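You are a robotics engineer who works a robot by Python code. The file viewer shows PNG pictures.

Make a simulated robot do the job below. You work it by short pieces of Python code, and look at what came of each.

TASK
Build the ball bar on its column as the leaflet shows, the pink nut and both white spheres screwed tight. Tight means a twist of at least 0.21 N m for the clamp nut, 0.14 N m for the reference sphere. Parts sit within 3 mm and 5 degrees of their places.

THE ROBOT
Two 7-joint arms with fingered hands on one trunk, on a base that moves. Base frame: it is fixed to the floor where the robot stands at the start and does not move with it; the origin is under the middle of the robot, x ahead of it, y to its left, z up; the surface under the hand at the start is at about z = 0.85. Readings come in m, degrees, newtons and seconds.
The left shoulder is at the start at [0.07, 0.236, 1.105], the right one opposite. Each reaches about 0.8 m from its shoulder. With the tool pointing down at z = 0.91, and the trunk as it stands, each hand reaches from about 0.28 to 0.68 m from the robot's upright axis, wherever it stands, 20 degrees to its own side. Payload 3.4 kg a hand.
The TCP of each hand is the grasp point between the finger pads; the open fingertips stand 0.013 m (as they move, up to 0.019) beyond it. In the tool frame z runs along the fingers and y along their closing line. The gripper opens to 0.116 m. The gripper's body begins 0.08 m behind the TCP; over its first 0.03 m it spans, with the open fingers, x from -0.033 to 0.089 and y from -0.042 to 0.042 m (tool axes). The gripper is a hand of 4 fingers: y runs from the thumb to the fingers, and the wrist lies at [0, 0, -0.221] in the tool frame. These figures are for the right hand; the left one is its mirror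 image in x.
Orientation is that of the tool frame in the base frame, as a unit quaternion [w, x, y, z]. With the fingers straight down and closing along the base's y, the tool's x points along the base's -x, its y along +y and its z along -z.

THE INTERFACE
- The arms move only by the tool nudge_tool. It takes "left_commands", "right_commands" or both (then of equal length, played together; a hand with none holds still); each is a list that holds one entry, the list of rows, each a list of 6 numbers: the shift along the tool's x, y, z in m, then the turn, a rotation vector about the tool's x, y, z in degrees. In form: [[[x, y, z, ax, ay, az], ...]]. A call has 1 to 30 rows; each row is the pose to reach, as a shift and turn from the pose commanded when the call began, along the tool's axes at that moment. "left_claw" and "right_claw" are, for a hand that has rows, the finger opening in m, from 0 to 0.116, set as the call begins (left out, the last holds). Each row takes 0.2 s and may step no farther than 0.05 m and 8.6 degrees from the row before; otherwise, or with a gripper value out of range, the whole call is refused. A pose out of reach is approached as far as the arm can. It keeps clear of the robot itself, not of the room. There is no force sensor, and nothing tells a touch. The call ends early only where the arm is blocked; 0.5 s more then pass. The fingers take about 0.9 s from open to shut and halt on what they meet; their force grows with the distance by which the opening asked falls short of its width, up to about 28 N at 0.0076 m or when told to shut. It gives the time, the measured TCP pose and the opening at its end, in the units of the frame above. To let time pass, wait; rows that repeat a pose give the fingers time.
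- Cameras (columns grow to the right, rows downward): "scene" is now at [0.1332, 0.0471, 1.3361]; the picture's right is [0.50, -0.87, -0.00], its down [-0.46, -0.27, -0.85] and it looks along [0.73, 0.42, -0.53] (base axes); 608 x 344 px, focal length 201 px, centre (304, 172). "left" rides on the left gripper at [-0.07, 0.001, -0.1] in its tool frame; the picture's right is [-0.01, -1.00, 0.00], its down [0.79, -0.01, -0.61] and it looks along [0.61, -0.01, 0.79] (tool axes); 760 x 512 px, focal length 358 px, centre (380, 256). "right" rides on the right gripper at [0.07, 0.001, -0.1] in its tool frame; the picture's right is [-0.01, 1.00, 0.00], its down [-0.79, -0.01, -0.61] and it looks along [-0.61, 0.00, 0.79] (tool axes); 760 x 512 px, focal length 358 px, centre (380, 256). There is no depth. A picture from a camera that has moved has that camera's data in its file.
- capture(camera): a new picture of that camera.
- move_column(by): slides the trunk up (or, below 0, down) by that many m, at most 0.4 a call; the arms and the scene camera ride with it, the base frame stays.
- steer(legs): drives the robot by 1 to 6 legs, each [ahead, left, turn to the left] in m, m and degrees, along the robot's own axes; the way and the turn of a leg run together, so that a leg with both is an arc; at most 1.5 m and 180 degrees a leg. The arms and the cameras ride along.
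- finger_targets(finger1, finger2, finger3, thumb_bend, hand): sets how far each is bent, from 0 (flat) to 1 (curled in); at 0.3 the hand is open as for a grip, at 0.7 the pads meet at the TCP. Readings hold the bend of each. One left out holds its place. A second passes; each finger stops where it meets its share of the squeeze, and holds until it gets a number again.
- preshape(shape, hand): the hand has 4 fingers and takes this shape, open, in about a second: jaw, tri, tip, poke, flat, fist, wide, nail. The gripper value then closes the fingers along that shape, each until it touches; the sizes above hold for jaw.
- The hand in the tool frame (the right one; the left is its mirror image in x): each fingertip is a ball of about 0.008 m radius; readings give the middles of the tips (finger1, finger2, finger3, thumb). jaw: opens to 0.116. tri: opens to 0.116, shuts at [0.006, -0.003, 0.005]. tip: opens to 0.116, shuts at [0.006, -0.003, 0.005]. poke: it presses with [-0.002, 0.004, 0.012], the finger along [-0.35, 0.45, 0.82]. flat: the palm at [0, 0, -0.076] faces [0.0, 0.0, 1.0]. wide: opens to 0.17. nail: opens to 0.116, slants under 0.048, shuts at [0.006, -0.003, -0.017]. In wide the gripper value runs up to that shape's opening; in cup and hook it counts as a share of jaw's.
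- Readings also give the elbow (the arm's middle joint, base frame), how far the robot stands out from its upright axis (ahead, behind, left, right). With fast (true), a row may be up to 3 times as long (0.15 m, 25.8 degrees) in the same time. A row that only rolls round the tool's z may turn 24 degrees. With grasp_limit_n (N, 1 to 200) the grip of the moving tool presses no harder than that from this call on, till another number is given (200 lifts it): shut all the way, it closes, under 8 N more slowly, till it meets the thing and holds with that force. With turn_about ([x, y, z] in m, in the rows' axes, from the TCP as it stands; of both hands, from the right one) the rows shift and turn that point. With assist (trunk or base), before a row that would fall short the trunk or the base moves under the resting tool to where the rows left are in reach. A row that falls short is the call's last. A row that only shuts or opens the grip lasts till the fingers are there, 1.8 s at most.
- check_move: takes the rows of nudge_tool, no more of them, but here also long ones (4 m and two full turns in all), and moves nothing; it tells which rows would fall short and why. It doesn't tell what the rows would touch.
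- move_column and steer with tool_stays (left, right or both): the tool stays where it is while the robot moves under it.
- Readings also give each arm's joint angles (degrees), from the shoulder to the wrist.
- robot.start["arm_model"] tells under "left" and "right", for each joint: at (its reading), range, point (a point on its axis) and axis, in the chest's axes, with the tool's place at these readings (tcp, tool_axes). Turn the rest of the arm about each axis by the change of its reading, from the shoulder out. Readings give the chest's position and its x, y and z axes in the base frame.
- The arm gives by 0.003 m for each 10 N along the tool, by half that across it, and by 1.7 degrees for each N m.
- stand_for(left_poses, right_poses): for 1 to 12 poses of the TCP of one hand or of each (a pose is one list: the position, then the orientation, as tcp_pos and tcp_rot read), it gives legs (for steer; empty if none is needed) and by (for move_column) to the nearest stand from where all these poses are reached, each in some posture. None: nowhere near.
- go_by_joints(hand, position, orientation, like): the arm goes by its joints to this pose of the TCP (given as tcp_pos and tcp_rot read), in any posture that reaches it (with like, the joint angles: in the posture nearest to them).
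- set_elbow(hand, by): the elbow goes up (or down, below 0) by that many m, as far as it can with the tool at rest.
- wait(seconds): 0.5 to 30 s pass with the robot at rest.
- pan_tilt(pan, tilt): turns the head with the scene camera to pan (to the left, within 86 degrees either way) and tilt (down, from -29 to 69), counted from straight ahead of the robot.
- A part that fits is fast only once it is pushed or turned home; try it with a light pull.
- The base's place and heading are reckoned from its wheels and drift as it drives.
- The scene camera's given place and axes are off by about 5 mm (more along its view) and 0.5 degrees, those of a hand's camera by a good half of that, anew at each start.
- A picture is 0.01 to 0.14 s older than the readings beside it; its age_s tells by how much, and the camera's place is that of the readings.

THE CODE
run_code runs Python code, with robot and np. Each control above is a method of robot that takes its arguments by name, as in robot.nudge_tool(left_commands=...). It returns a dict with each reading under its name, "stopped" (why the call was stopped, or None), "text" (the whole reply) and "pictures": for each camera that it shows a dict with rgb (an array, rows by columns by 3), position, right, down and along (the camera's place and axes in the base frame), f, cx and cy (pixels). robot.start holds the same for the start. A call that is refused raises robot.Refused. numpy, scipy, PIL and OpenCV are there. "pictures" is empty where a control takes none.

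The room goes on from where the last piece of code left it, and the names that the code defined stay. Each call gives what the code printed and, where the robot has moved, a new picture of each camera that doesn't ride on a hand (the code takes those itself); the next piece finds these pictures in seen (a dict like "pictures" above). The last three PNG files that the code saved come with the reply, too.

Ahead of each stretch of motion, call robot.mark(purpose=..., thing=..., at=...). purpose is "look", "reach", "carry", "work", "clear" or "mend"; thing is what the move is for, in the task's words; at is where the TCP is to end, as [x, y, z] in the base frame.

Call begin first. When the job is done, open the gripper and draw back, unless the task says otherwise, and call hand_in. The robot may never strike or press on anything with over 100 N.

Request:
begin()

```text
The code runs in /workdir/runs/start0.
clock: 0.0
left_tcp_pos: [0.3627, 0.2627, 1.2511]
left_tcp_rot: [0.001, -0.001, 1.0, 0.0]
left_finger_gap: 0.1157
left_shape: jaw
left_bend: [0.3, 0.3, 0.3, 0.3]
left_fingertips: [[-0.0193, 0.0665, 0.0049], [0.0192, 0.0665, 0.0045], [0.0197, -0.0664, 0.0043], [-0.0183, -0.0659, 0.0047]]
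left_joint angles: [-5.8, 144.6, 39.7, 83.3, -33.4, 112.5, -60.8]
left_elbow: [0.1149, 0.38, 1.3363]
right_tcp_pos: [0.4686, -0.0752, 1.246]
right_tcp_rot: [0.0, 0.001, 1.0, 0.0]
right_finger_gap: 0.116
right_shape: jaw
right_bend: [0.3, 0.3, 0.3, 0.3]
right_fingertips: [[0.0191, 0.0664, 0.0049], [-0.0183, 0.0662, 0.0053], [-0.0194, -0.0665, 0.0043], [0.0196, -0.0657, 0.0052]]
right_joint angles: [143.9, 2.0, -120.8, 41.1, -35.1, 115.1, 126.6]
right_elbow: [0.2439, -0.2209, 1.3164]
trunk travel left (down, up): [-0.611, 0.329]
robot x, y, heading: [-0.0006, -0.0022, -0.2]
stands out: [0.519, 0.263, 0.457, 0.301]
chest position: [0.0025, 0.0018, 1.1047]
chest axes: [[1.0, 0.0, -0.0022], [0.0, 1.0, -0.0008], [0.0022, 0.0008, 1.0]]
head pan, tilt: [29.8, 32.2]
at 0 s; pictures: scene
```

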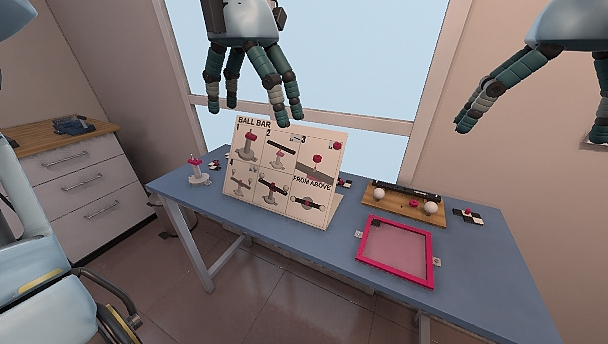

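```python
from PIL import Image
import json
print(robot.start.keys())
print(robot.start['arm_model'])
def save(p,name,scale=1,crop=None):
    im=Image.fromarray(p['rgb'])
    if crop: im=im.crop(crop)
    if scale!=1: im=im.resize((int(im.width*scale),int(im.height*scale)),Image.LANCZOS)
    im.save(name)
P={}
for c in ['scene','left','right']:
    r=robot.capture(camera=c)
    P[c]=r['pictures'][c]
    print({k:v for k,v in P[c].items() if k!='rgb'})
save(P['scene'],'s.png',4,(160,100,510,300))
save(P['left'],'l.png',1.5)
save(P['right'],'r.png',1.5)
```

```text
dict_keys(['stopped', 'text', 'clock', 'left_tcp_pos', 'left_tcp_rot', 'left_finger_gap', 'left_shape', 'left_bend', 'left_fingertips', 'left_joint angles', 'left_elbow', 'right_tcp_pos', 'right_tcp_rot', 'right_finger_gap', 'right_shape', 'right_bend', 'right_fingertips', 'right_joint angles', 'right_elbow', 'trunk travel left (down, up)', 'robot x, y, heading', 'stands out', 'chest position', 'chest axes', 'head pan, tilt', 'pictures', 'arm_model'])
{'left': {'at': [-5.82, 144.61, 39.75, 83.28, -33.41, 112.45, -60.81], 'range': [[-66.0, 170.0], [-23.0, 147.0], [-147.0, 147.0], [2.0, 144.0], [-164.0, 164.0], [-115.0, 115.0], [-172.0, 172.0]], 'point': [[0.0675, 0.1683, 0.0004], [0.0675, 0.2352, 0.0004], [0.0742, 0.2826, 0.067], [0.1126, 0.3784, 0.2308], [0.1905, 0.3529, 0.2903], [0.3568, 0.26, 0.3697], [0.357, 0.2601, 0.3147]], 'axis': [[0.0, -1.0, -0.0008], [0.9951, 0.0001, -0.0991], [-0.0808, -0.5784, -0.8117], [0.5921, 0.6273, -0.5059], [-0.8058, 0.4502, -0.3848], [0.4868, 0.8735, 0.0027], [-0.004, -0.0009, 1.0]], 'slides': [False, False, False, False, False, False, False], 'tcp': [0.3577, 0.2602, 0.1483], 'tool_axes': [[-1.0, -0.0011, -0.004], [-0.0011, 1.0, 0.0009], [0.004, 0.0009, -1.0]]}, 'right': {'at':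 [143.94, 1.97, -120.76, 41.13, -35.14, 115.08, 126.61], 'range': [[-66.0, 170.0], [-23.0, 147.0], [-147.0, 147.0], [2.0, 144.0], [-164.0, 164.0], [-115.0, 115.0], [-172.0, 172.0]], 'point': [[0.0675, -0.1701, 0.0001], [0.0675, -0.237, 0.0], [0.1157, -0.2399, 0.0664], [0.2403, -0.2219, 0.2135], [0.3125, -0.1888, 0.2763], [0.4622, -0.0776, 0.3647], [0.4625, -0.0775, 0.3097]], 'axis': [[0.0, -1.0, -0.0008], [0.8097, 0.0005, -0.5868], [0.5864, -0.035, 0.8092], [-0.6856, 0.5107, 0.5189], [0.7255, 0.5388, 0.4283], [-0.5956, 0.8033, -0.0015], [0.0048, 0.0017, -1.0]], 'slides': [False, False, False, False, False, False, False], 'tcp': [0.4633, -0.0773, 0.1432], 'tool_axes': [[-1.0, 0.0009, -0.0048], [0.0009, 1.0, 0.0017], [0.0048, 0.0017, -1.0]]}}
{'position': array([0.1332, 0.0471, 1.3361]), 'right': array([ 4.977e-01, -8.673e-01, -4.000e-04]), 'down': array([-0.4635, -0.2656, -0.8454]), 'along': array([ 0.7331,  0.4209, -0.5342]), 'f': 201.2, 'cx': 304.0, 'cy': 172.0, 'age_s': 0.042}
{'position': array([0.4337, 0.2646, 1.3493]), 'right': array([ 9.600e-03, -9.999e-01,  5.000e-04]), 'down': array([-0.7948, -0.0074,  0.6069]), 'along': array([-0.6069, -0.0062, -0.7948]), 'f': 357.5, 'cx': 380.0, 'cy': 256.0, 'age_s': 0.021}
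{'position': array([ 0.3995, -0.0754,  1.3455]), 'right': array([0.0109, 1.    , 0.0018]), 'down': array([ 0.7945, -0.0098,  0.6072]), 'along': array([ 0.6071, -0.0051, -0.7945]), 'f': 357.5, 'cx': 380.0, 'cy': 256.0, 'age_s': 0.037}
at 0 s; pictures: s.png, l.png, r.png
```

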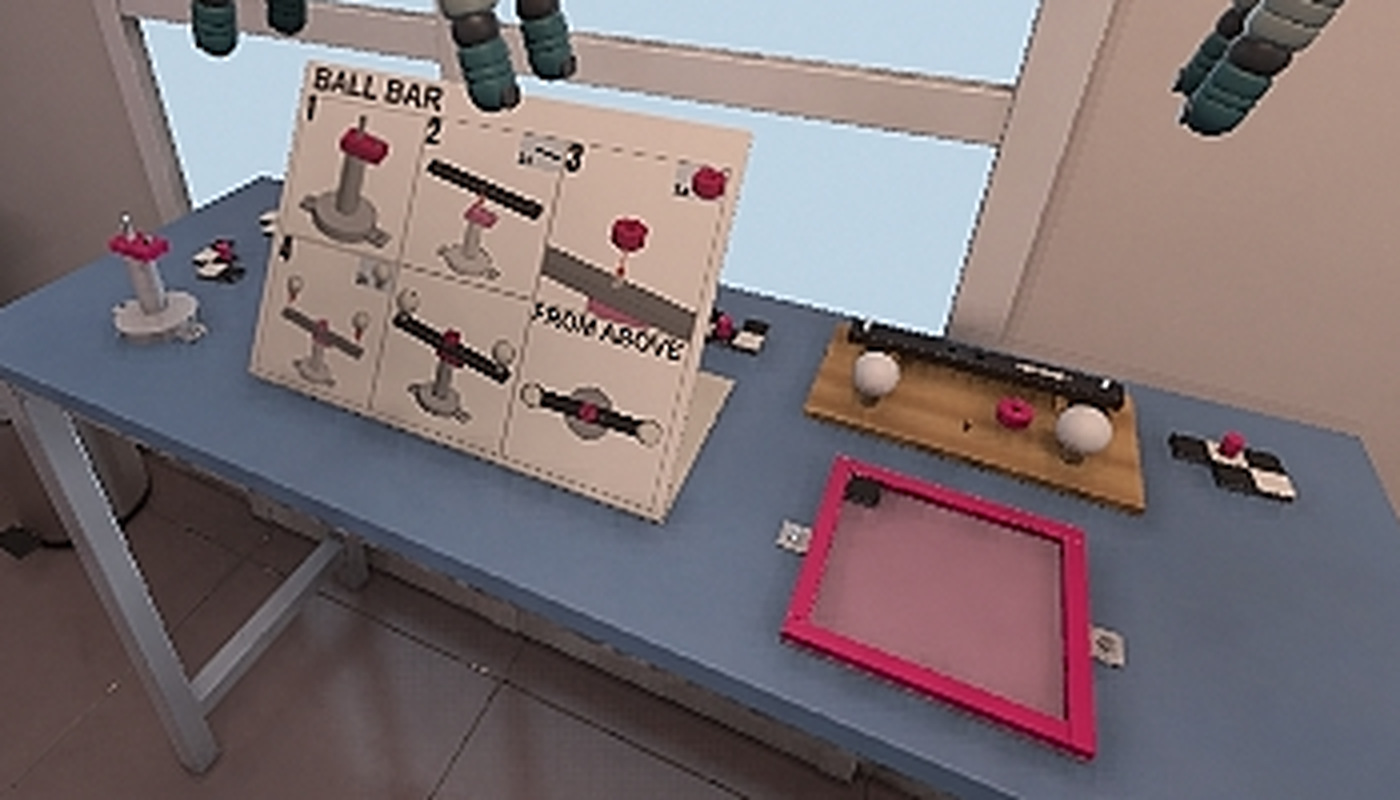

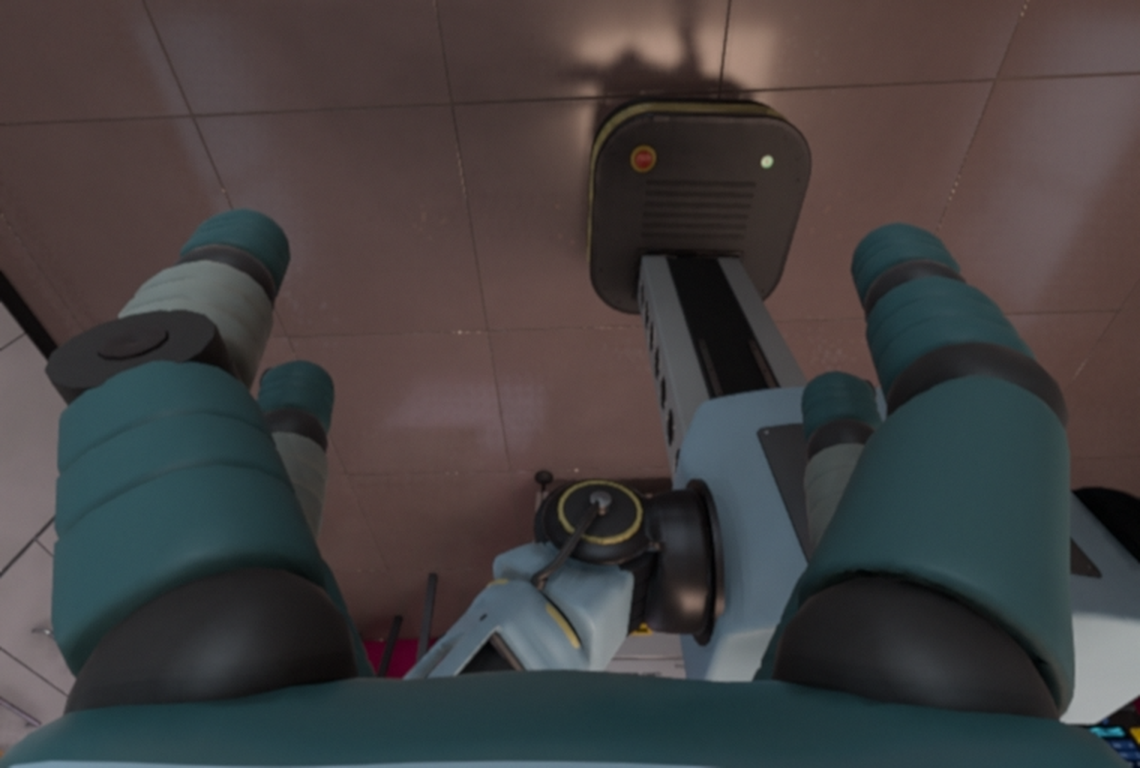

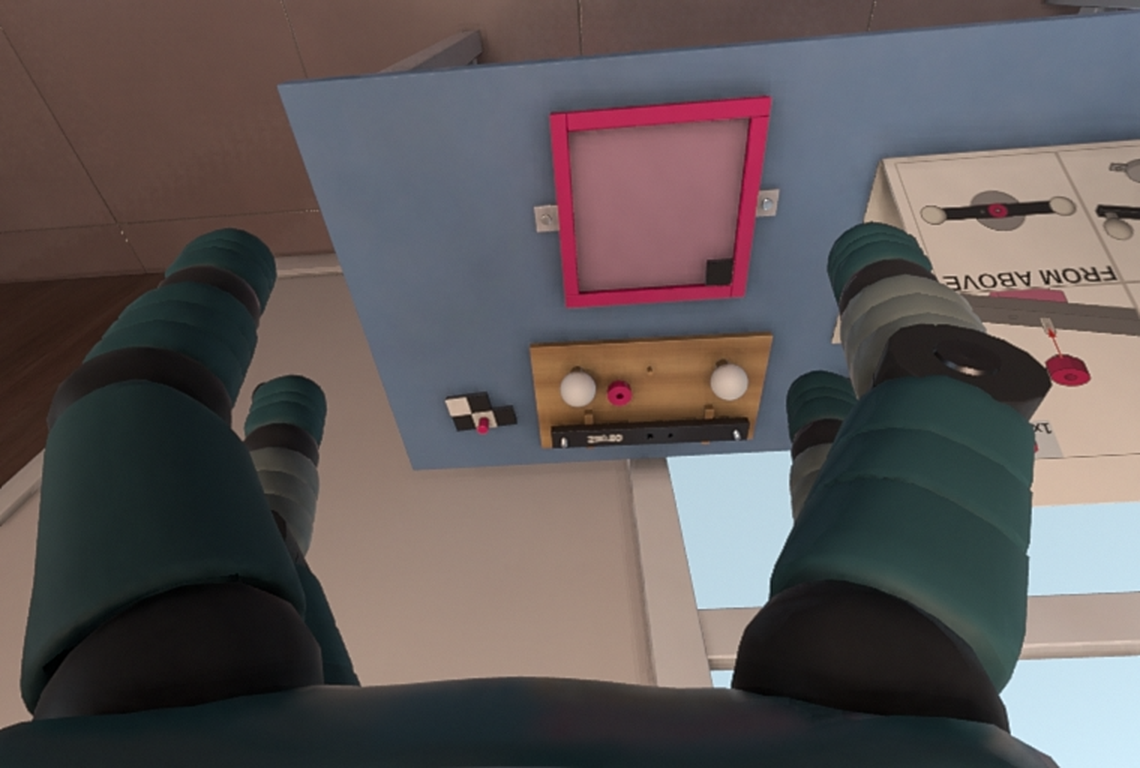

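```python
def ray(p,u,v):
    d=p['along']+p['right']*(u-p['cx'])/p['f']+p['down']*(v-p['cy'])/p['f']
    return d/np.linalg.norm(d)
def onz(p,u,v,z):
    d=ray(p,u,v); return p['position']+d*(z-p['position'][2])/d[2]
def proj(p,X):
    d=np.array(X)-p['position']; a=d@p['along']
    return np.array([p['cx']+p['f']*(d@p['right'])/a, p['cy']+p['f']*(d@p['down'])/a])
def tri(obs):
    A=np.zeros((3,3));b=np.zeros(3)
    for p,u,v in obs:
        d=ray(p,u,v);M=np.eye(3)-np.outer(d,d);A+=M;b+=M@p['position']
    X=np.linalg.solve(A,b)
    return X,[np.round(proj(p,X)-[u,v],1) for p,u,v in obs]
save(P['right'],'a.png',7,(340,210,530,310))
im=Image.fromarray(P['right']['rgb']).crop((540,80,760,340)).rotate(180).resize((1100,1300),Image.LANCZOS); im.save('b.png')
save(P['scene'],'c.png',8,(170,105,360,240))
```

```text
at 0 s; pictures: a.png, b.png, c.png
```

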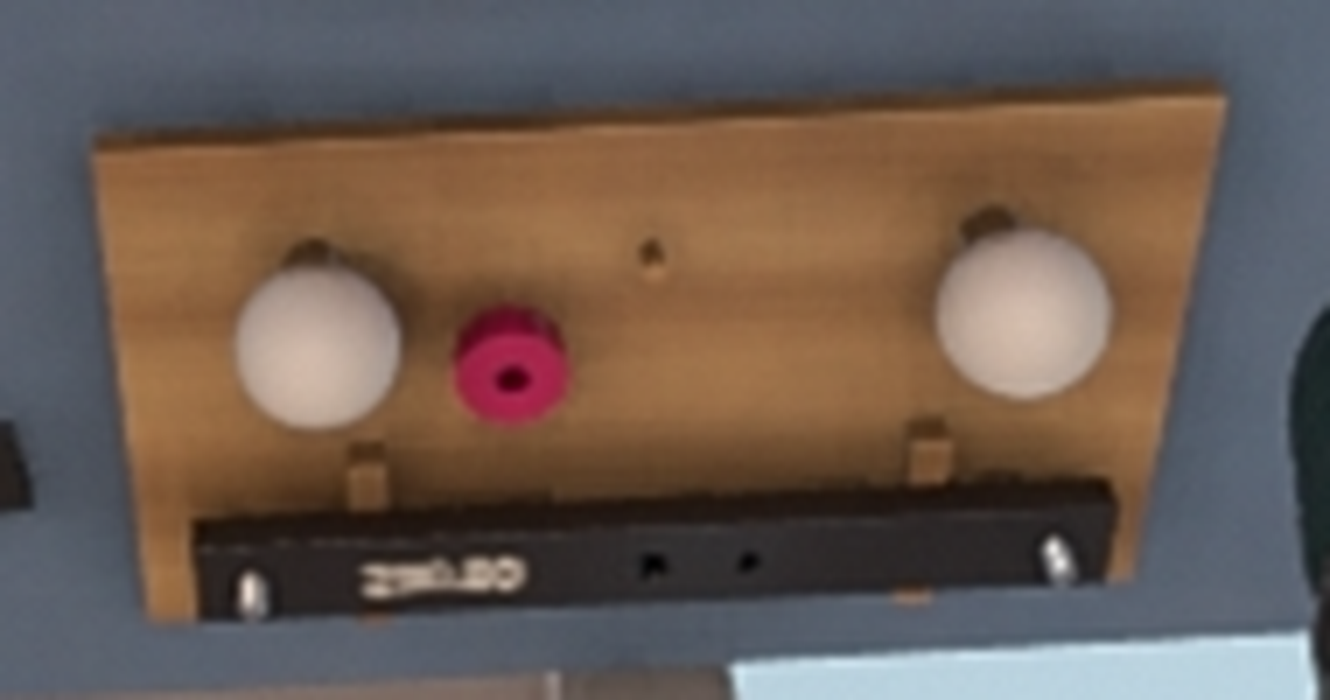

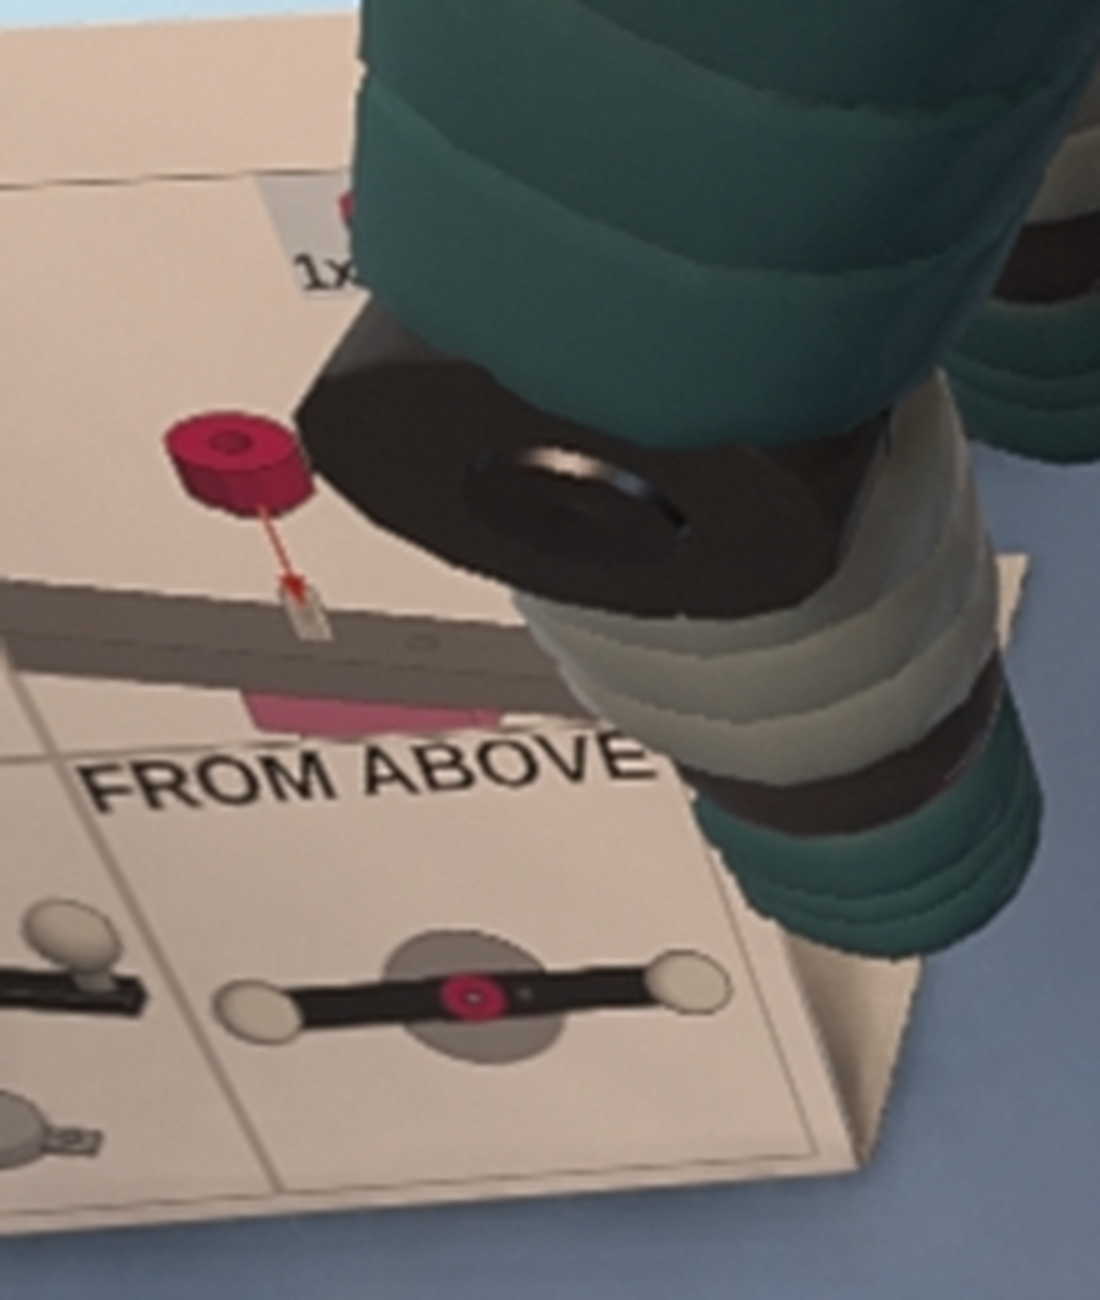

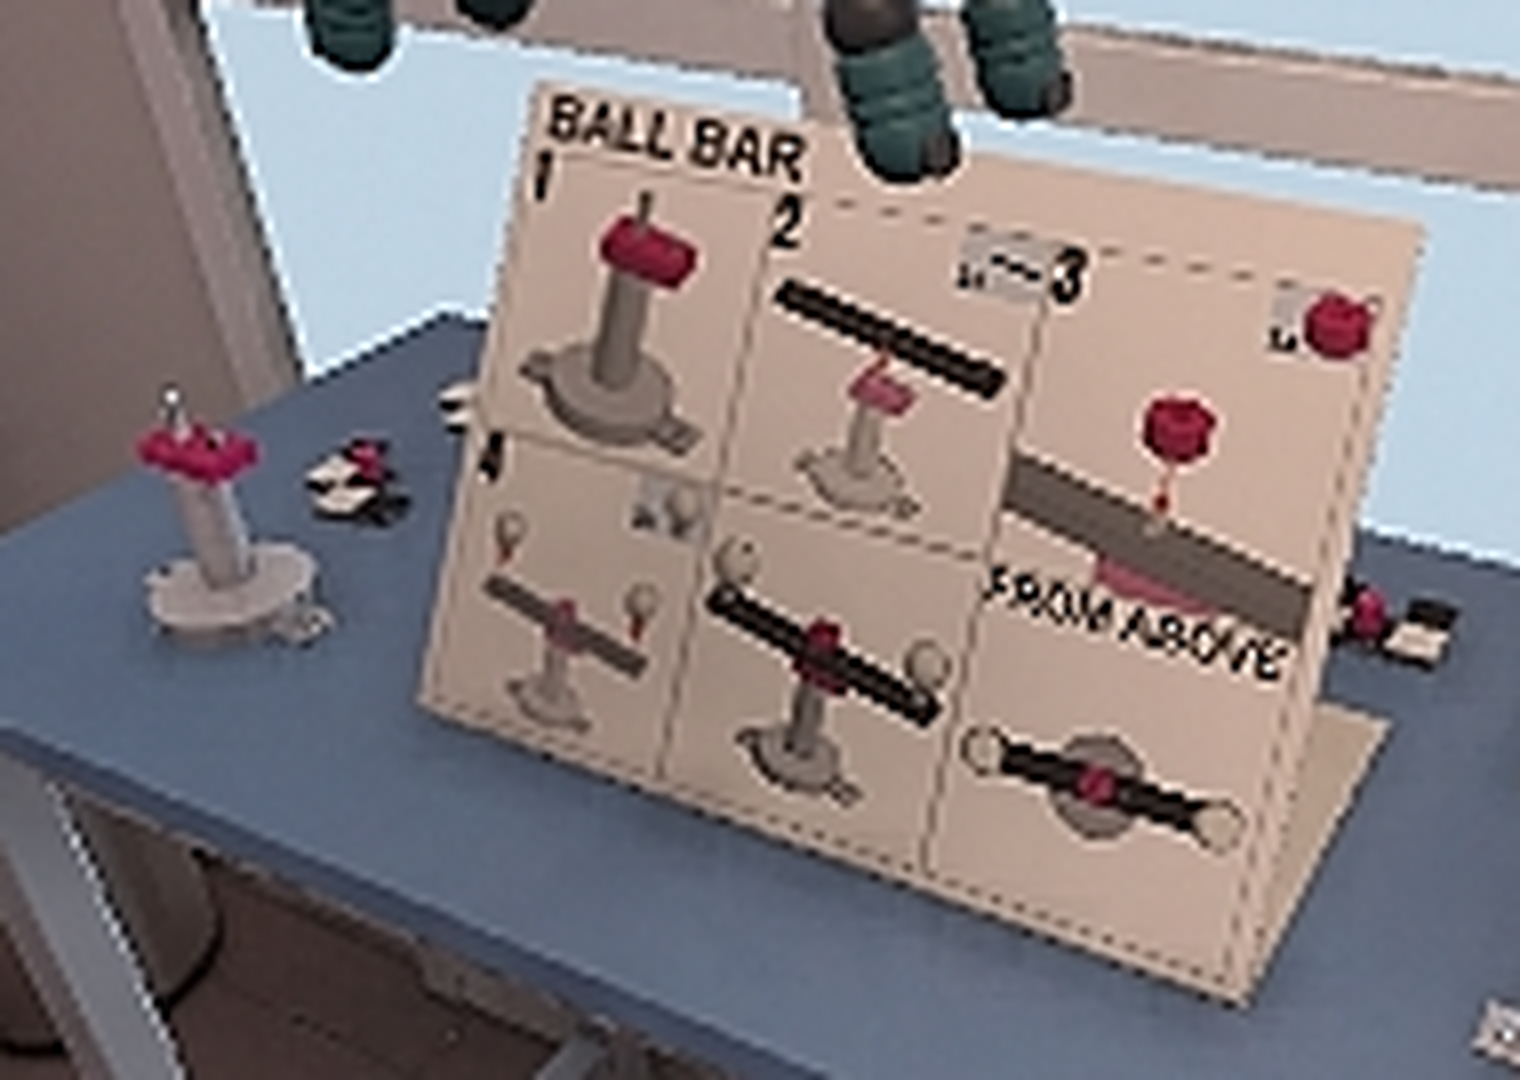

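```python
S=P['scene'];R=P['right']
np.set_printoptions(precision=4,suppress=True,linewidth=150)
def sc(x,y): return (160+x/4,100+y/4)
def rc(x,y): return (340+x/7,210+y/7)
def r15(x,y): return (x/1.5,y/1.5)
for n,a,b in [('sphL',sc(877,375),rc(1025,313)),('sphR',sc(1084,430),rc(318,346)),('nut',sc(1016,407),rc(512,378)),
  ('frame c',sc(783,630),r15(770,97)),('frame c2',sc(1093,752),r15(550,113)),('tray c',sc(806,408),rc(1226,97)),('tray c2',sc(1143,506),rc(95,152)),
  ('studL',sc(866,321),rc(1062,575)),('studR',sc(1106,381),rc(255,605)),('leaf',sc(662,522),r15(884,159))]:
    print(n,tri([(S,*a),(R,*b)]))
for n,uv in [('col',(198.7,179.5)),('tabFL',(145,185)),('tabBL',sc(268,177)),('tabBR',sc(1358,436)),('leafL',sc(248,372)),('leafR',sc(662,522)),('leaf back',sc(735,380)),('edge',(400,291)),('edge2',(250,232))]:
    print(n,onz(S,*uv,0.85))
for n,uv in [('tabFR',r15(279,85)),('tabBR',r15(413,469)),('edge',r15(1140,13))]:
    print(n,onz(R,*uv,0.85))
```

```text
sphL (array([0.7467, 0.0933, 0.8927]), [array([0.4, 0.6]), array([1.3, 0.8])])
sphR (array([ 0.7514, -0.0669,  0.8966]), [array([0.9, 0.7]), array([1.8, 0.9])])
nut (array([ 0.7729, -0.0199,  0.8831]), [array([1., 1.]), array([2.2, 1.3])])
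frame c (array([0.4809, 0.0885, 0.8652]), [array([1. , 1.3]), array([2.9, 1.4])])
frame c2 (array([ 0.4895, -0.0881,  0.8706]), [array([1.7, 1.4]), array([2.9, 1.3])])
tray c (array([0.7087, 0.1403, 0.8624]), [array([0.5, 0.7]), array([1.6, 1. ])])
tray c2 (array([ 0.7156, -0.1163,  0.8701]), [array([1.3, 1. ]), array([2.4, 1. ])])
studL (array([0.8374, 0.1212, 0.8846]), [array([0.6, 0.8]), array([1.9, 1.3])])
studR (array([ 0.8365, -0.0825,  0.8928]), [array([0.9, 0.7]), array([1.8, 1. ])])
leaf (array([0.5308, 0.1988, 0.858 ]), [array([0.4, 0.7]), array([1.6, 0.8])])
col [0.5246 0.7906 0.85  ]
tabFL [0.3891 0.9467 0.85  ]
tabBL [0.8395 0.9664 0.85  ]
tabBR [ 0.9302 -0.2845  0.85  ]
leafL [0.5096 0.6304 0.85  ]
leafR [0.5392 0.2035 0.85  ]
leaf back [0.733 0.216 0.85 ]
edge [ 0.4605 -0.0234  0.85  ]
edge2 [0.4184 0.4023 0.85  ]
tabFR [ 0.4686 -0.3123  0.85  ]
tabBR [ 0.917  -0.2877  0.85  ]
edge [0.4277 0.3596 0.85  ]
at 0 s; pictures: none, as the robot has not moved
```

```python
L=P['left']
for n,uv in [('cab1',(158,217)),('cab2',(75,268)),('legFL',(210,293)),('legBL',(247,247)),('bin',(175,235))]:
    print(n,onz(S,*uv,0.0))
for n,uv in [('base front',r15(700,100)),('base l',r15(590,200)),('base r',r15(811,170))]:
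    print(n,onz(L,*uv,0.15),onz(L,*uv,0.25))
from scipy.spatial.transform import Rotation as Rot
AM=robot.start['arm_model']
def q2R(q): return Rot.from_quat([q[1],q[2],q[3],q[0]]).as_matrix()
def R2q(M):
    q=Rot.from_matrix(M).as_quat(); return [float(q[3]),float(q[0]),float(q[1]),float(q[2])]
def fk(h,q,allpts=False):
    m=AM[h]; Rm=np.eye(3); t=np.zeros(3); pts=[]
    for i in range(7):
        a=np.array(m['axis'][i]);a=a/np.linalg.norm(a); p=np.array(m['point'][i])
        pts.append(Rm@p+t)
        Ri=Rot.from_rotvec(a*np.radians(q[i]-m['at'][i])).as_matrix()
        t=Rm@(p-Ri@p)+t; Rm=Rm@Ri
    pos=Rm@np.array(m['tcp'])+t; Ro=Rm@np.array(m['tool_axes']).T
    return (pos,Ro,pts) if allpts else (pos,Ro)
for h in ['left','right']:
    p,Ro,pts=fk(h,[0]*7,True); print(h,p,Ro,np.array(pts),sep='\n')
def Rdown(yaw):
    return Rot.from_euler('z',yaw,degrees=True).as_matrix()@np.diag([-1.,1,-1])
for yaw in (90,-90):
    print(yaw,robot.stand_for(right_poses=[[0.835,0.02,0.885]+R2q(Rdown(yaw))]))
    print(yaw,robot.stand_for(left_poses=[[0.835,0.02,0.885]+R2q(Rdown(yaw))]))
```

```text
cab1 [0.629  1.8782 0.    ]
cab2 [0.0555 1.8739 0.    ]
legFL [0.4175 0.9012 0.    ]
legBL [0.7929 0.9401 0.    ]
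bin [0.583  1.5424 0.    ]
base front [0.2364 0.0017 0.15  ] [0.2528 0.0236 0.25  ]
base l [0.0345 0.2156 0.15  ] [0.0678 0.2197 0.25  ]
base r [ 0.1036 -0.259   0.15  ] [ 0.1311 -0.2153  0.25  ]
left
[ 0.0694  0.2359 -0.798 ]
[[-0.0001  1.      0.0024]
 [ 1.      0.0001  0.0009]
 [ 0.0009  0.0024 -1.    ]]
[[ 0.0675  0.1683  0.0004]
 [ 0.0675  0.2352  0.0004]
 [ 0.0678  0.2353 -0.0816]
 [ 0.0968  0.2355 -0.273 ]
 [ 0.0684  0.2356 -0.3702]
 [ 0.0689  0.2358 -0.5766]
 [ 0.0691  0.2358 -0.6316]]
right
[ 0.0692 -0.2365 -0.7985]
[[ 0.      1.      0.0024]
 [ 1.     -0.      0.0009]
 [ 0.0009  0.0024 -1.    ]]
[[ 0.0675 -0.1701  0.0001]
 [ 0.0675 -0.237   0.0001]
 [ 0.0676 -0.237  -0.082 ]
 [ 0.0967 -0.2369 -0.2734]
 [ 0.0683 -0.2368 -0.3706]
 [ 0.0688 -0.2367 -0.577 ]
 [ 0.0689 -0.2366 -0.632 ]]
90 {'stopped': None, 'text': 'legs: [[0.375, 0.075, 0.0]]\nby: 0.0', 'legs': [[0.375, 0.075, 0.0]], 'by': 0.0, 'pictures': {}}
90 {'stopped': None, 'text': 'legs: [[0.375, 0.0, 0.0]]\nby: 0.0', 'legs': [[0.375, 0.0, 0.0]], 'by': 0.0, 'pictures': {}}
-90 {'stopped': None, 'text': 'legs: [[0.375, 0.075, 0.0]]\nby: 0.0', 'legs': [[0.375, 0.075, 0.0]], 'by': 0.0, 'pictures': {}}
-90 {'stopped': None, 'text': 'legs: [[0.375, 0.0, 0.0]]\nby: 0.0', 'legs': [[0.375, 0.0, 0.0]], 'by': 0.0, 'pictures': {}}
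at 0 s; pictures: scene
```

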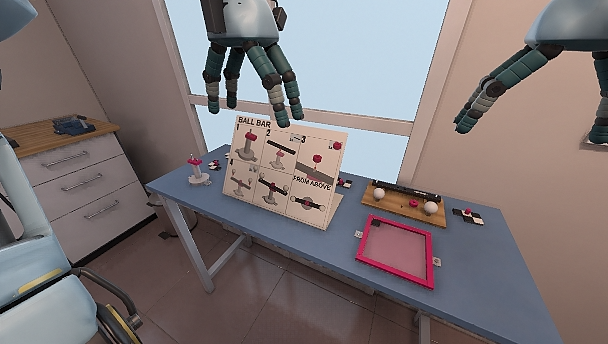

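```python
for n,uv in [('legFR foot',r15(482,32)),('legFR foot b',r15(482,64)),('legFL foot',r15(1050,3))]:
    print(n,onz(R,*uv,0.0))
for z in (0.3,0.5,0.7,0.8):
    print(z,onz(S,424,318,z),onz(R,*r15(385,72),z),onz(R,*r15(470,64),z))
for z in (1.05,1.08,1.1,1.12,1.15):
    print(z,onz(S,348,132.5,z),onz(S,237,115,z))
print(tri([(S,*sc(735,380)),(R,*r15(832,343))]))
for z in (0.93,0.95,0.97,0.99): print(z,onz(S,170+172/8,105+395/8,z),onz(S,170+180/8,105+440/8,z),onz(S,170+212/8,105+440/8,z))
save(S,'a.png',4,(200,200,608,344))
save(R,'b.png',3,(200,0,760,130))
save(L,'c.png',3,(330,30,600,470))
```

```text
legFR foot [ 0.494  -0.2589  0.    ]
legFR foot b [ 0.5521 -0.2653  0.    ]
legFL foot [0.4571 0.9104 0.    ]
0.3 [ 0.7592 -0.2139  0.3   ] [ 0.5279 -0.3889  0.3   ] [ 0.5178 -0.2432  0.3   ]
0.5 [ 0.6384 -0.1635  0.5   ] [ 0.5034 -0.329   0.5   ] [ 0.4952 -0.2111  0.5   ]
0.7 [ 0.5176 -0.1131  0.7   ] [ 0.4788 -0.269   0.7   ] [ 0.4726 -0.179   0.7   ]
0.8 [ 0.4571 -0.0879  0.8   ] [ 0.4665 -0.239   0.8   ] [ 0.4612 -0.163   0.8   ]
1.05 [0.8579 0.2672 1.05  ] [0.8118 0.8095 1.05  ]
1.08 [0.7819 0.2441 1.08  ] [0.7406 0.7296 1.08  ]
1.1 [0.7312 0.2288 1.1   ] [0.6932 0.6763 1.1   ]
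1.12 [0.6806 0.2134 1.12  ] [0.6458 0.623  1.12  ]
1.15 [0.6046 0.1903 1.15  ] [0.5746 0.543  1.15  ]
(array([0.7245, 0.2115, 0.854 ]), [array([0.5, 0.8]), array([1.9, 1.1])])
0.93 [0.5706 0.8675 0.93  ] [0.5405 0.8175 0.93  ] [0.5488 0.803  0.93  ]
0.95 [0.5491 0.8271 0.95  ] [0.5204 0.7796 0.95  ] [0.5283 0.7658 0.95  ]
0.97 [0.5276 0.7867 0.97  ] [0.5003 0.7416 0.97  ] [0.5078 0.7286 0.97  ]
0.99 [0.506  0.7463 0.99  ] [0.4803 0.7037 0.99  ] [0.4874 0.6913 0.99  ]
at 0 s; pictures: a.png, b.png, c.png
```

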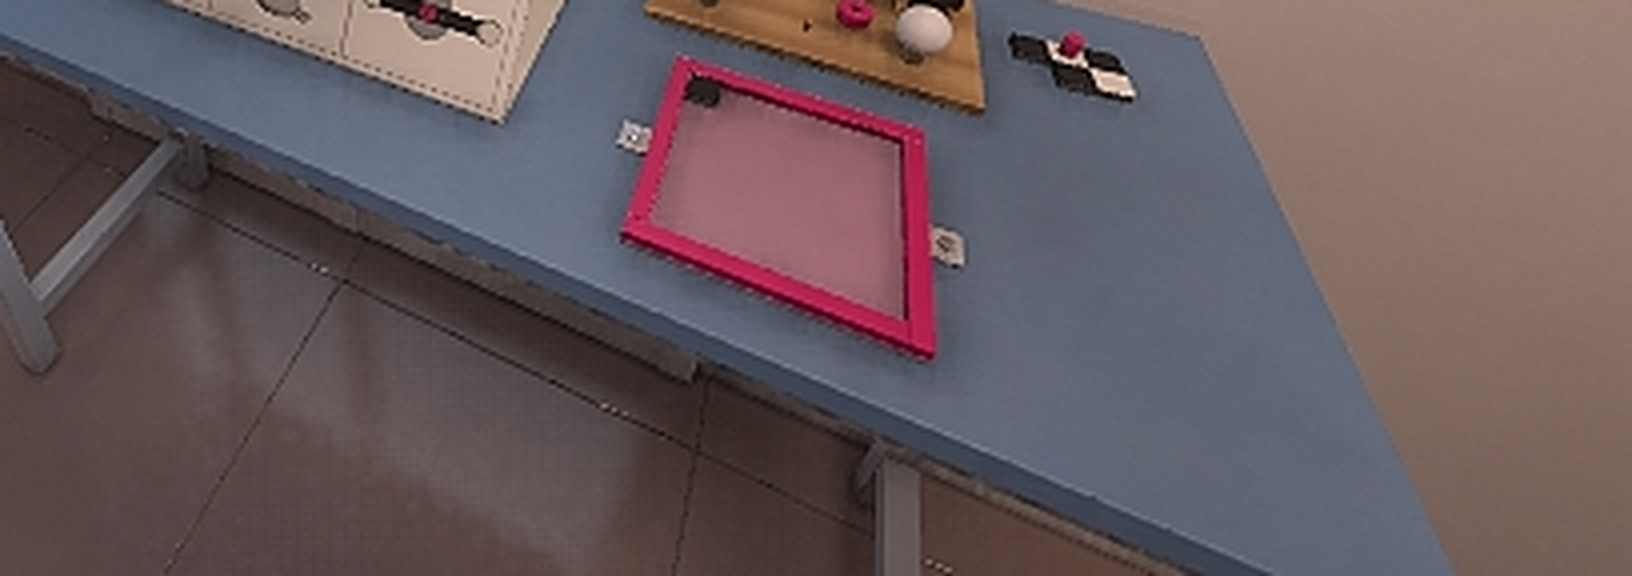

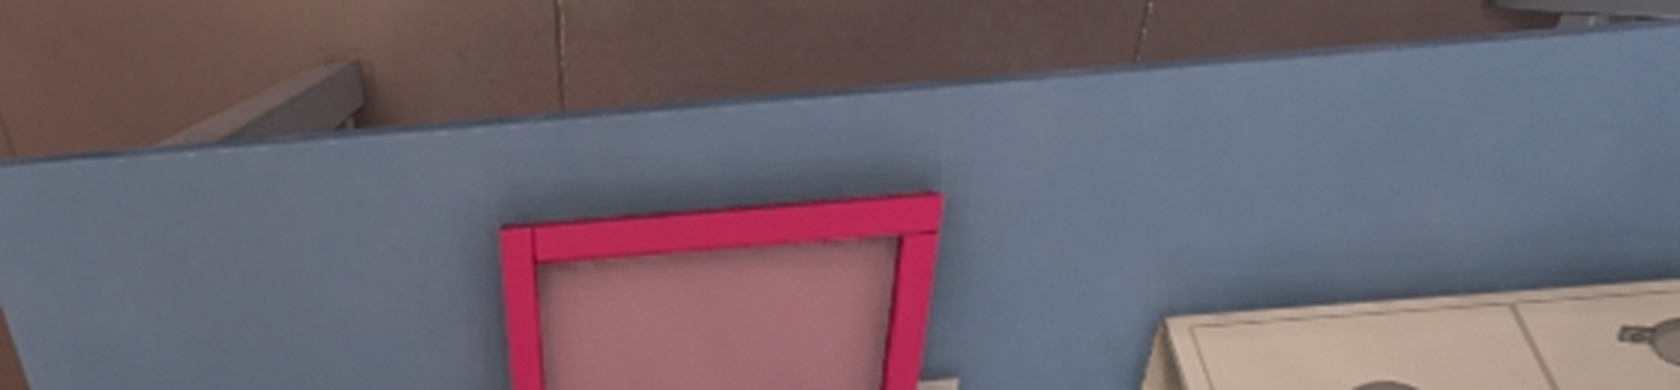

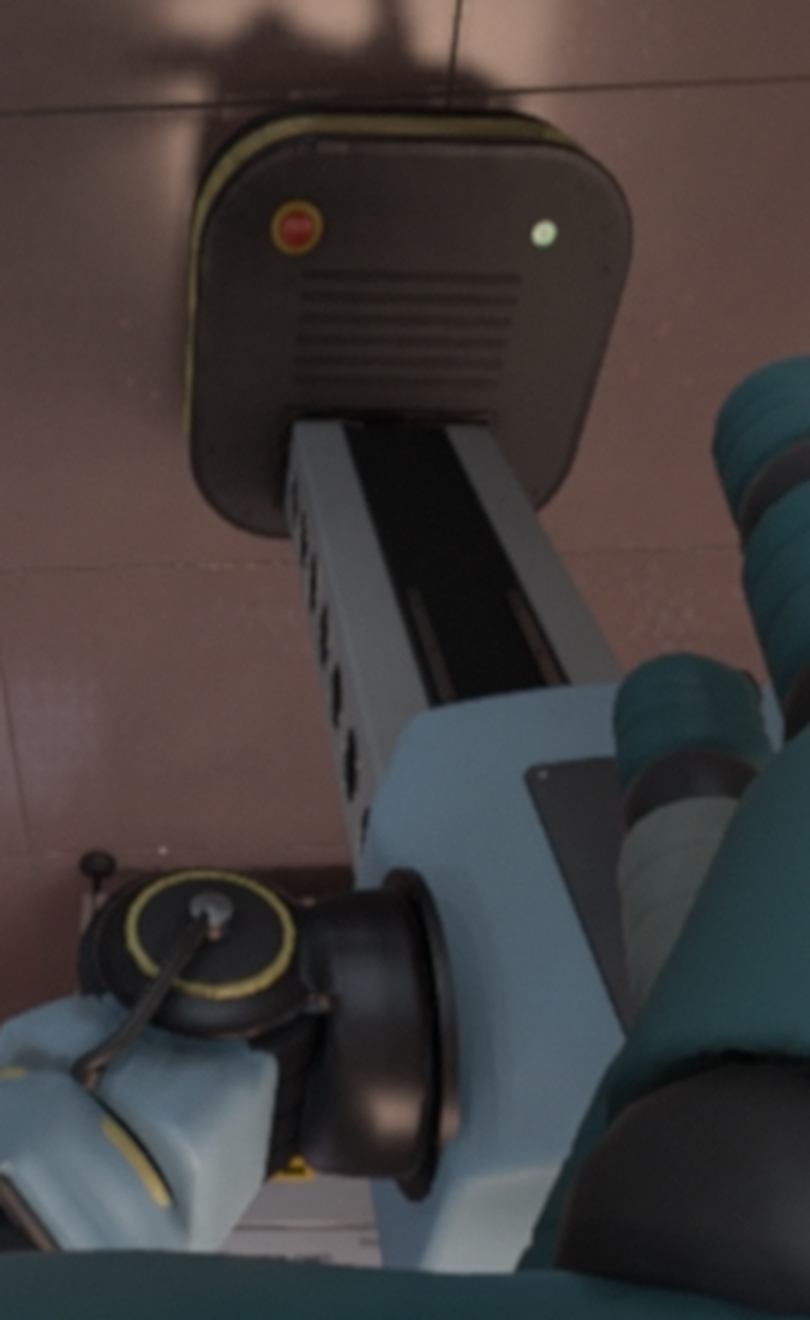

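```python
from scipy.optimize import least_squares
RNG=np.array(AM['left']['range'])
def seg_d(p1,p2,q1,q2,n=25):
    a=p1+np.linspace(0,1,n)[:,None]*(p2-p1); b=q1+np.linspace(0,1,n)[:,None]*(q2-q1)
    return np.min(np.linalg.norm(a[:,None]-b[None],axis=2))
LF=[np.array(x) for x in [(0.539,0.2035,0.85),(0.68,0.213,1.12),(0.648,0.638,1.12),(0.51,0.63,0.85)]]
def leafd(a,b):
    u=np.linspace(0,1,45)[:,None,None];v=np.linspace(0,1,30)[None,:,None]
    G=((1-u)*((1-v)*LF[0]+v*LF[1])+u*((1-v)*LF[3]+v*LF[2])).reshape(-1,3)
    s=a+np.linspace(0,1,25)[:,None]*(b-a)
    return np.min(np.linalg.norm(s[:,None]-G[None],axis=2))
def chest(stand,dz):
    Rc=Rot.from_euler('z',stand[2],degrees=True).as_matrix()
    return np.array([stand[0],stand[1],1.105+dz]),Rc
def ik(h,pos,Ro,stand,dz,q0,j3=None):
    c,Rc=chest(stand,dz); p=Rc.T@(np.array(pos)-c); Rt=Rc.T@Ro
    def f(q):
        pp,RR=fk(h,q)
        e=[*(pp-p)*100,*Rot.from_matrix(RR@Rt.T).as_rotvec()*20]
        e+=list((q-q0)*1e-4)
        if j3 is not None: e.append((q[2]-j3)*0.1)
        return e
    s=least_squares(f,np.clip(q0,RNG[:,0]+1,RNG[:,1]-1),bounds=(RNG[:,0],RNG[:,1]))
    pp,RR,pts=fk(h,s.x,True)
    return s.x,np.linalg.norm(s.fun[:6]),[Rc@x+c for x in pts]
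for stand,dz in [((0.30,0.02,0),0.15),((0.30,0.02,0),0.22)]:
  for h,n,pos,yaw in [('right','bar',(0.837,0.02,0.885),90),('left','nut',(0.773,-0.02,0.88),90),('left','sphL',(0.747,0.093,0.895),180),('right','sphR',(0.751,-0.067,0.895),90)]:
    for j3 in (-20,-50,-80,-110):
        q,e,pts=ik(h,pos,Rdown(yaw),stand,dz,np.array([50,10,j3,50,0,60,0.]),j3)
        print(stand,dz,h,n,np.round(q),round(e,2),pts[3],round(min(leafd(pts[1],pts[3]),leafd(pts[3],pts[5])),3))
```

```text
(0.3, 0.02, 0) 0.15 right bar [  48.  -13.  -31.   49. -164.   97.   32.] 0.41 [ 0.5796 -0.1404  1.0976] 0.252
(0.3, 0.02, 0) 0.15 right bar [  54.   -6.  -50.   51. -145.   94.   41.] 0.0 [ 0.5961 -0.1669  1.1105] 0.249
(0.3, 0.02, 0) 0.15 right bar [  67.    0.  -80.   51. -114.   83.   50.] 0.0 [ 0.6223 -0.1911  1.1547] 0.249
(0.3, 0.02, 0) 0.15 right bar [  82.   -1. -110.   51.  -83.   70.   52.] 0.0 [ 0.6368 -0.1862  1.2083] 0.249
(0.3, 0.02, 0) 0.15 left nut [  38.  -13.  -38.   66. -164.  103.   41.] 0.63 [0.5465 0.1778 1.0615] 0.088
(0.3, 0.02, 0) 0.15 left nut [  43.   -7.  -50.   67. -152.  100.   49.] 0.0 [0.565  0.2009 1.0719] 0.069
(0.3, 0.02, 0) 0.15 left nut [  62.    2.  -80.   67. -119.   87.   63.] 0.0 [0.6131 0.2376 1.1328] 0.043
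(0.3, 0.02, 0) 0.15 left nut [  83.    0. -110.   67.  -89.   69.   67.] 0.0 [0.6378 0.2302 1.2112] 0.078
(0.3, 0.02, 0) 0.15 left sphL [  25.    2.  -30.   94. -164.  114.  124.] 0.37 [0.5048 0.2497 1.0172] 0.043
(0.3, 0.02, 0) 0.15 left sphL [  38.   17.  -50.   94. -140.  106.  141.] 0.0 [0.5466 0.3143 1.0553] 0.016
(0.3, 0.02, 0) 0.15 left sphL [  62.   27.  -80.   94. -115.   88.  155.] 0.0 [0.595  0.3562 1.1386] 0.007
(0.3, 0.02, 0) 0.15 left sphL [  86.   25. -110.   94.  -95.   69.  160.] 0.0 [0.6249 0.3485 1.2291] 0.048
(0.3, 0.02, 0) 0.15 right sphR [  24.    3.  -29.   94. -164.  114.   32.] 0.31 [ 0.5043 -0.2164  1.0165] 0.293
(0.3, 0.02, 0) 0.15 right sphR [  38.   19.  -50.   94. -138.  105.   51.] 0.0 [ 0.5469 -0.2859  1.0583] 0.289
(0.3, 0.02, 0) 0.15 right sphR [  62.   29.  -80.   94. -115.   88.   64.] 0.0 [ 0.5925 -0.3263  1.1407] 0.289
(0.3, 0.02, 0) 0.15 right sphR [  86.   27. -110.   94.  -95.   69.   69.] 0.0 [ 0.6216 -0.3191  1.229 ] 0.289
(0.3, 0.02, 0) 0.22 right bar [  63.  -23.  -27.    5. -164.   71.   26.] 0.77 [ 0.599  -0.0983  1.2358] 0.247
(0.3, 0.02, 0) 0.22 right bar [  53.  -12.  -50.   33. -147.   81.   36.] 0.0 [ 0.5886 -0.1407  1.1803] 0.247
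(0.3, 0.02, 0) 0.22 right bar [  62.   -7.  -80.   33. -117.   74.   42.] 0.0 [ 0.6056 -0.1537  1.2027] 0.249
(0.3, 0.02, 0) 0.22 right bar [  71.   -8. -110.   33.  -86.   65.   44.] 0.0 [ 0.6174 -0.151   1.2311] 0.249
(0.3, 0.02, 0) 0.22 left nut [  37.  -14.  -40.   53. -164.   90.   40.] 0.77 [0.5427 0.1738 1.1297] 0.11
(0.3, 0.02, 0) 0.22 left nut [  40.  -10.  -50.   55. -156.   89.   46.] 0.0 [0.5524 0.188  1.1333] 0.101
(0.3, 0.02, 0) 0.22 left nut [  55.   -2.  -80.   55. -125.   79.   57.] 0.0 [0.5946 0.2159 1.1754] 0.078
(0.3, 0.02, 0) 0.22 left nut [  72.   -4. -110.   55.  -95.   65.   63.] 0.0 [0.6226 0.2101 1.2332] 0.102
(0.3, 0.02, 0) 0.22 left sphL [  22.    3.  -32.   86. -164.  102.  123.] 0.5 [0.4919 0.2565 1.0801] 0.053
(0.3, 0.02, 0) 0.22 left sphL [  32.   15.  -50.   86. -147.   97.  136.] 0.0 [0.5262 0.3028 1.1059] 0.035
(0.3, 0.02, 0) 0.22 left sphL [  53.   24.  -80.   86. -123.   82.  151.] 0.0 [0.5806 0.3416 1.1746] 0.026
(0.3, 0.02, 0) 0.22 left sphL [  76.   22. -110.   86. -102.   64.  158.] 0.0 [0.6209 0.3343 1.2534] 0.059
(0.3, 0.02, 0) 0.22 right sphR [  21.    4.  -31.   86. -164.  102.   31.] 0.44 [ 0.4911 -0.223   1.0794] 0.295
(0.3, 0.02, 0) 0.22 right sphR [  32.   17.  -50.   86. -145.   96.   46.] 0.0 [ 0.527  -0.2737  1.1083] 0.289
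(0.3, 0.02, 0) 0.22 right sphR [  54.   26.  -80.   86. -122.   81.   60.] 0.0 [ 0.5791 -0.3115  1.1769] 0.289
(0.3, 0.02, 0) 0.22 right sphR [  76.   24. -110.   86. -102.   64.   67.] 0.0 [ 0.6184 -0.3046  1.2542] 0.289
at 0 s; pictures: none, as the robot has not moved
```

```python
ST=dict(robot.start)
def upd(r):
    for k,v in r.items():
        if k not in('pictures','text'): ST[k]=v
    if r.get('stopped'): print('STOPPED:',r['stopped'])
    return r
def pose(h): return np.array(ST[h+'_tcp_pos']),q2R(ST[h+'_tcp_rot'])
def yaw_of(M): return np.degrees(np.arctan2(-M[1,0],-M[0,0]))
def show(hs=('left','right')):
    for h in hs:
        p,M=pose(h); print(h,p,'yaw %.1f'%yaw_of(M),'z',M[:,2],'gap',ST[h+'_finger_gap'],'q',ST[h+'_joint angles'],'elb',ST[h+'_elbow'])
    print('base',ST['robot x, y, heading'],'chest',ST['chest position'],'t',ST['clock'])
PICS=[]
def cap(c,tag=''):
    r=robot.capture(camera=c); p=dict(r['pictures'][c]); p['cam']=c; p['tag']=tag
    if c!='scene': p['tcp'],p['R']=pose(c)
    PICS.append(p); return p
robot.mark(purpose='reach',thing='bar',at=[0.837,0.02,0.885])
r=upd(robot.steer(legs=[[0.34,0.045,0]])); show()
r=upd(robot.move_column(by=0.26,tool_stays='both')); show()
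r=upd(robot.pan_tilt(pan=5,tilt=55))
print(r['text'])
R1=cap('right'); save(R1,'r.png',1.5)
```

```text
left [0.7029 0.3064 1.2504] yaw -0.0 z [-0.002 -0.002 -1.   ] gap 0.1157 q [-5.9, 144.7, 39.7, 83.2, -33.4, 112.5, -60.8] elb [0.4566, 0.4234, 1.3346]
right [ 0.8099 -0.0292  1.2445] yaw -0.1 z [-0.002 -0.002 -1.   ] gap 0.116 q [143.9, 1.9, -120.8, 41.0, -35.2, 115.2, 126.6] elb [0.582, -0.1762, 1.32]
base [0.3385, 0.0442, -0.2] chest [0.3433, 0.0466, 1.1053] t 3.0
left [0.7025 0.3068 1.2496] yaw -0.0 z [-0.002 -0.002 -1.   ] gap 0.1157 q [-10.1, 127.0, 22.7, 126.7, -54.8, 76.1, -46.8] elb [0.4671, 0.4928, 1.5303]
right [ 0.8088 -0.0296  1.243 ] yaw -0.1 z [-0.002 -0.002 -1.   ] gap 0.116 q [136.4, 17.1, -130.2, 93.2, -44.6, 71.3, 142.0] elb [0.6061, -0.2543, 1.5463]
base [0.3385, 0.0442, -0.2] chest [0.3428, 0.0469, 1.3625] t 7.3
clock: 8.6
left_tcp_pos: [0.7025, 0.3068, 1.2501]
left_tcp_rot: [-0.001, 0.0, 1.0, -0.001]
left_finger_gap: 0.1157
left_shape: jaw
left_bend: [0.3, 0.3, 0.3, 0.3]
left_fingertips: [[-0.0193, 0.0665, 0.0049], [0.0192, 0.0665, 0.0045], [0.0197, -0.0664, 0.0043], [-0.0183, -0.0659, 0.0047]]
left_joint angles: [-10.1, 127.0, 22.7, 126.6, -54.7, 76.1, -46.8]
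left_elbow: [0.4671, 0.4928, 1.5303]
right_tcp_pos: [0.8085, -0.0302, 1.2436]
right_tcp_rot: [0.0, 0.001, 1.0, 0.0]
right_finger_gap: 0.116
right_shape: jaw
right_bend: [0.3, 0.3, 0.3, 0.3]
right_fingertips: [[0.0191, 0.0664, 0.0049], [-0.0183, 0.0662, 0.0053], [-0.0194, -0.0665, 0.0043], [0.0196, -0.0657, 0.0052]]
right_joint angles: [136.4, 17.1, -130.2, 93.1, -44.6, 71.3, 142.0]
right_elbow: [0.6052, -0.2496, 1.5434]
trunk travel left (down, up): [-0.871, 0.069]
robot x, y, heading: [0.3385, 0.0442, -0.2]
stands out: [0.518, 0.263, 0.526, 0.367]
chest position: [0.3427, 0.0469, 1.3625]
chest axes: [[1.0, -0.0007, -0.0023], [0.0007, 1.0, -0.0008], [0.0023, 0.0008, 1.0]]
head pan, tilt: [4.9, 54.9]
at 9 s; pictures: scene, r.png
```

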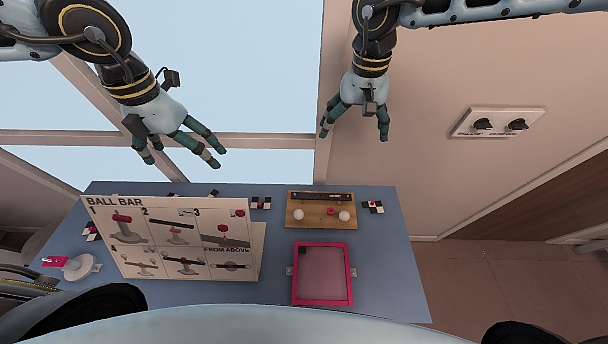

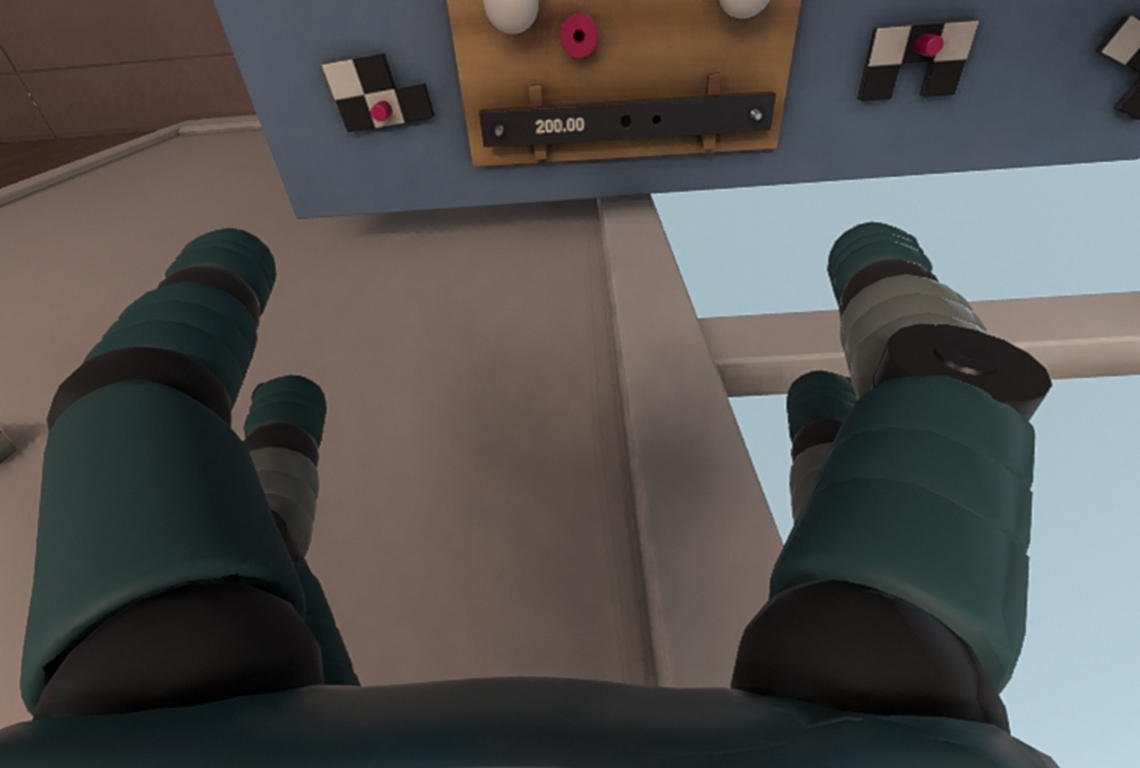

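```python
S1=cap('scene')
save(S1,'a.png',4,(80,0,420,180))
save(S1,'b.png',6,(30,180,270,300))
save(R1,'c.png',6,(290,0,540,120))
print({k:v for k,v in R1.items() if k!='rgb'})
for n,uv in [('tab back R',r15(298,218)),('tab back',r15(1140,160))]:
    print(n,onz(R1,*uv,0.85))
print('wall foot',onz(R1,*r15(240,131),0.0),onz(S1,420,242,0.0))
```

```text
{'position': array([ 0.7371, -0.0304,  1.3442]), 'right': array([0.0092, 0.9999, 0.0003]), 'down': array([ 0.7955, -0.0075,  0.6059]), 'along': array([ 0.6058, -0.0054, -0.7955]), 'f': 357.5, 'cx': 380.0, 'cy': 256.0, 'age_s': 0.039, 'cam': 'right', 'tag': '', 'tcp': array([ 0.8085, -0.0302,  1.2436]), 'R': array([[-1.   ,  0.002,  0.   ],
       [ 0.002,  1.   ,  0.   ],
       [ 0.   ,  0.   , -1.   ]])}
tab back R [ 0.9155 -0.2869  0.85  ]
tab back [0.8707 0.4696 0.85  ]
wall foot [ 1.0165 -0.7975  0.    ] [ 0.9827 -0.7907  0.    ]
at 9 s; pictures: a.png, b.png, c.png
```

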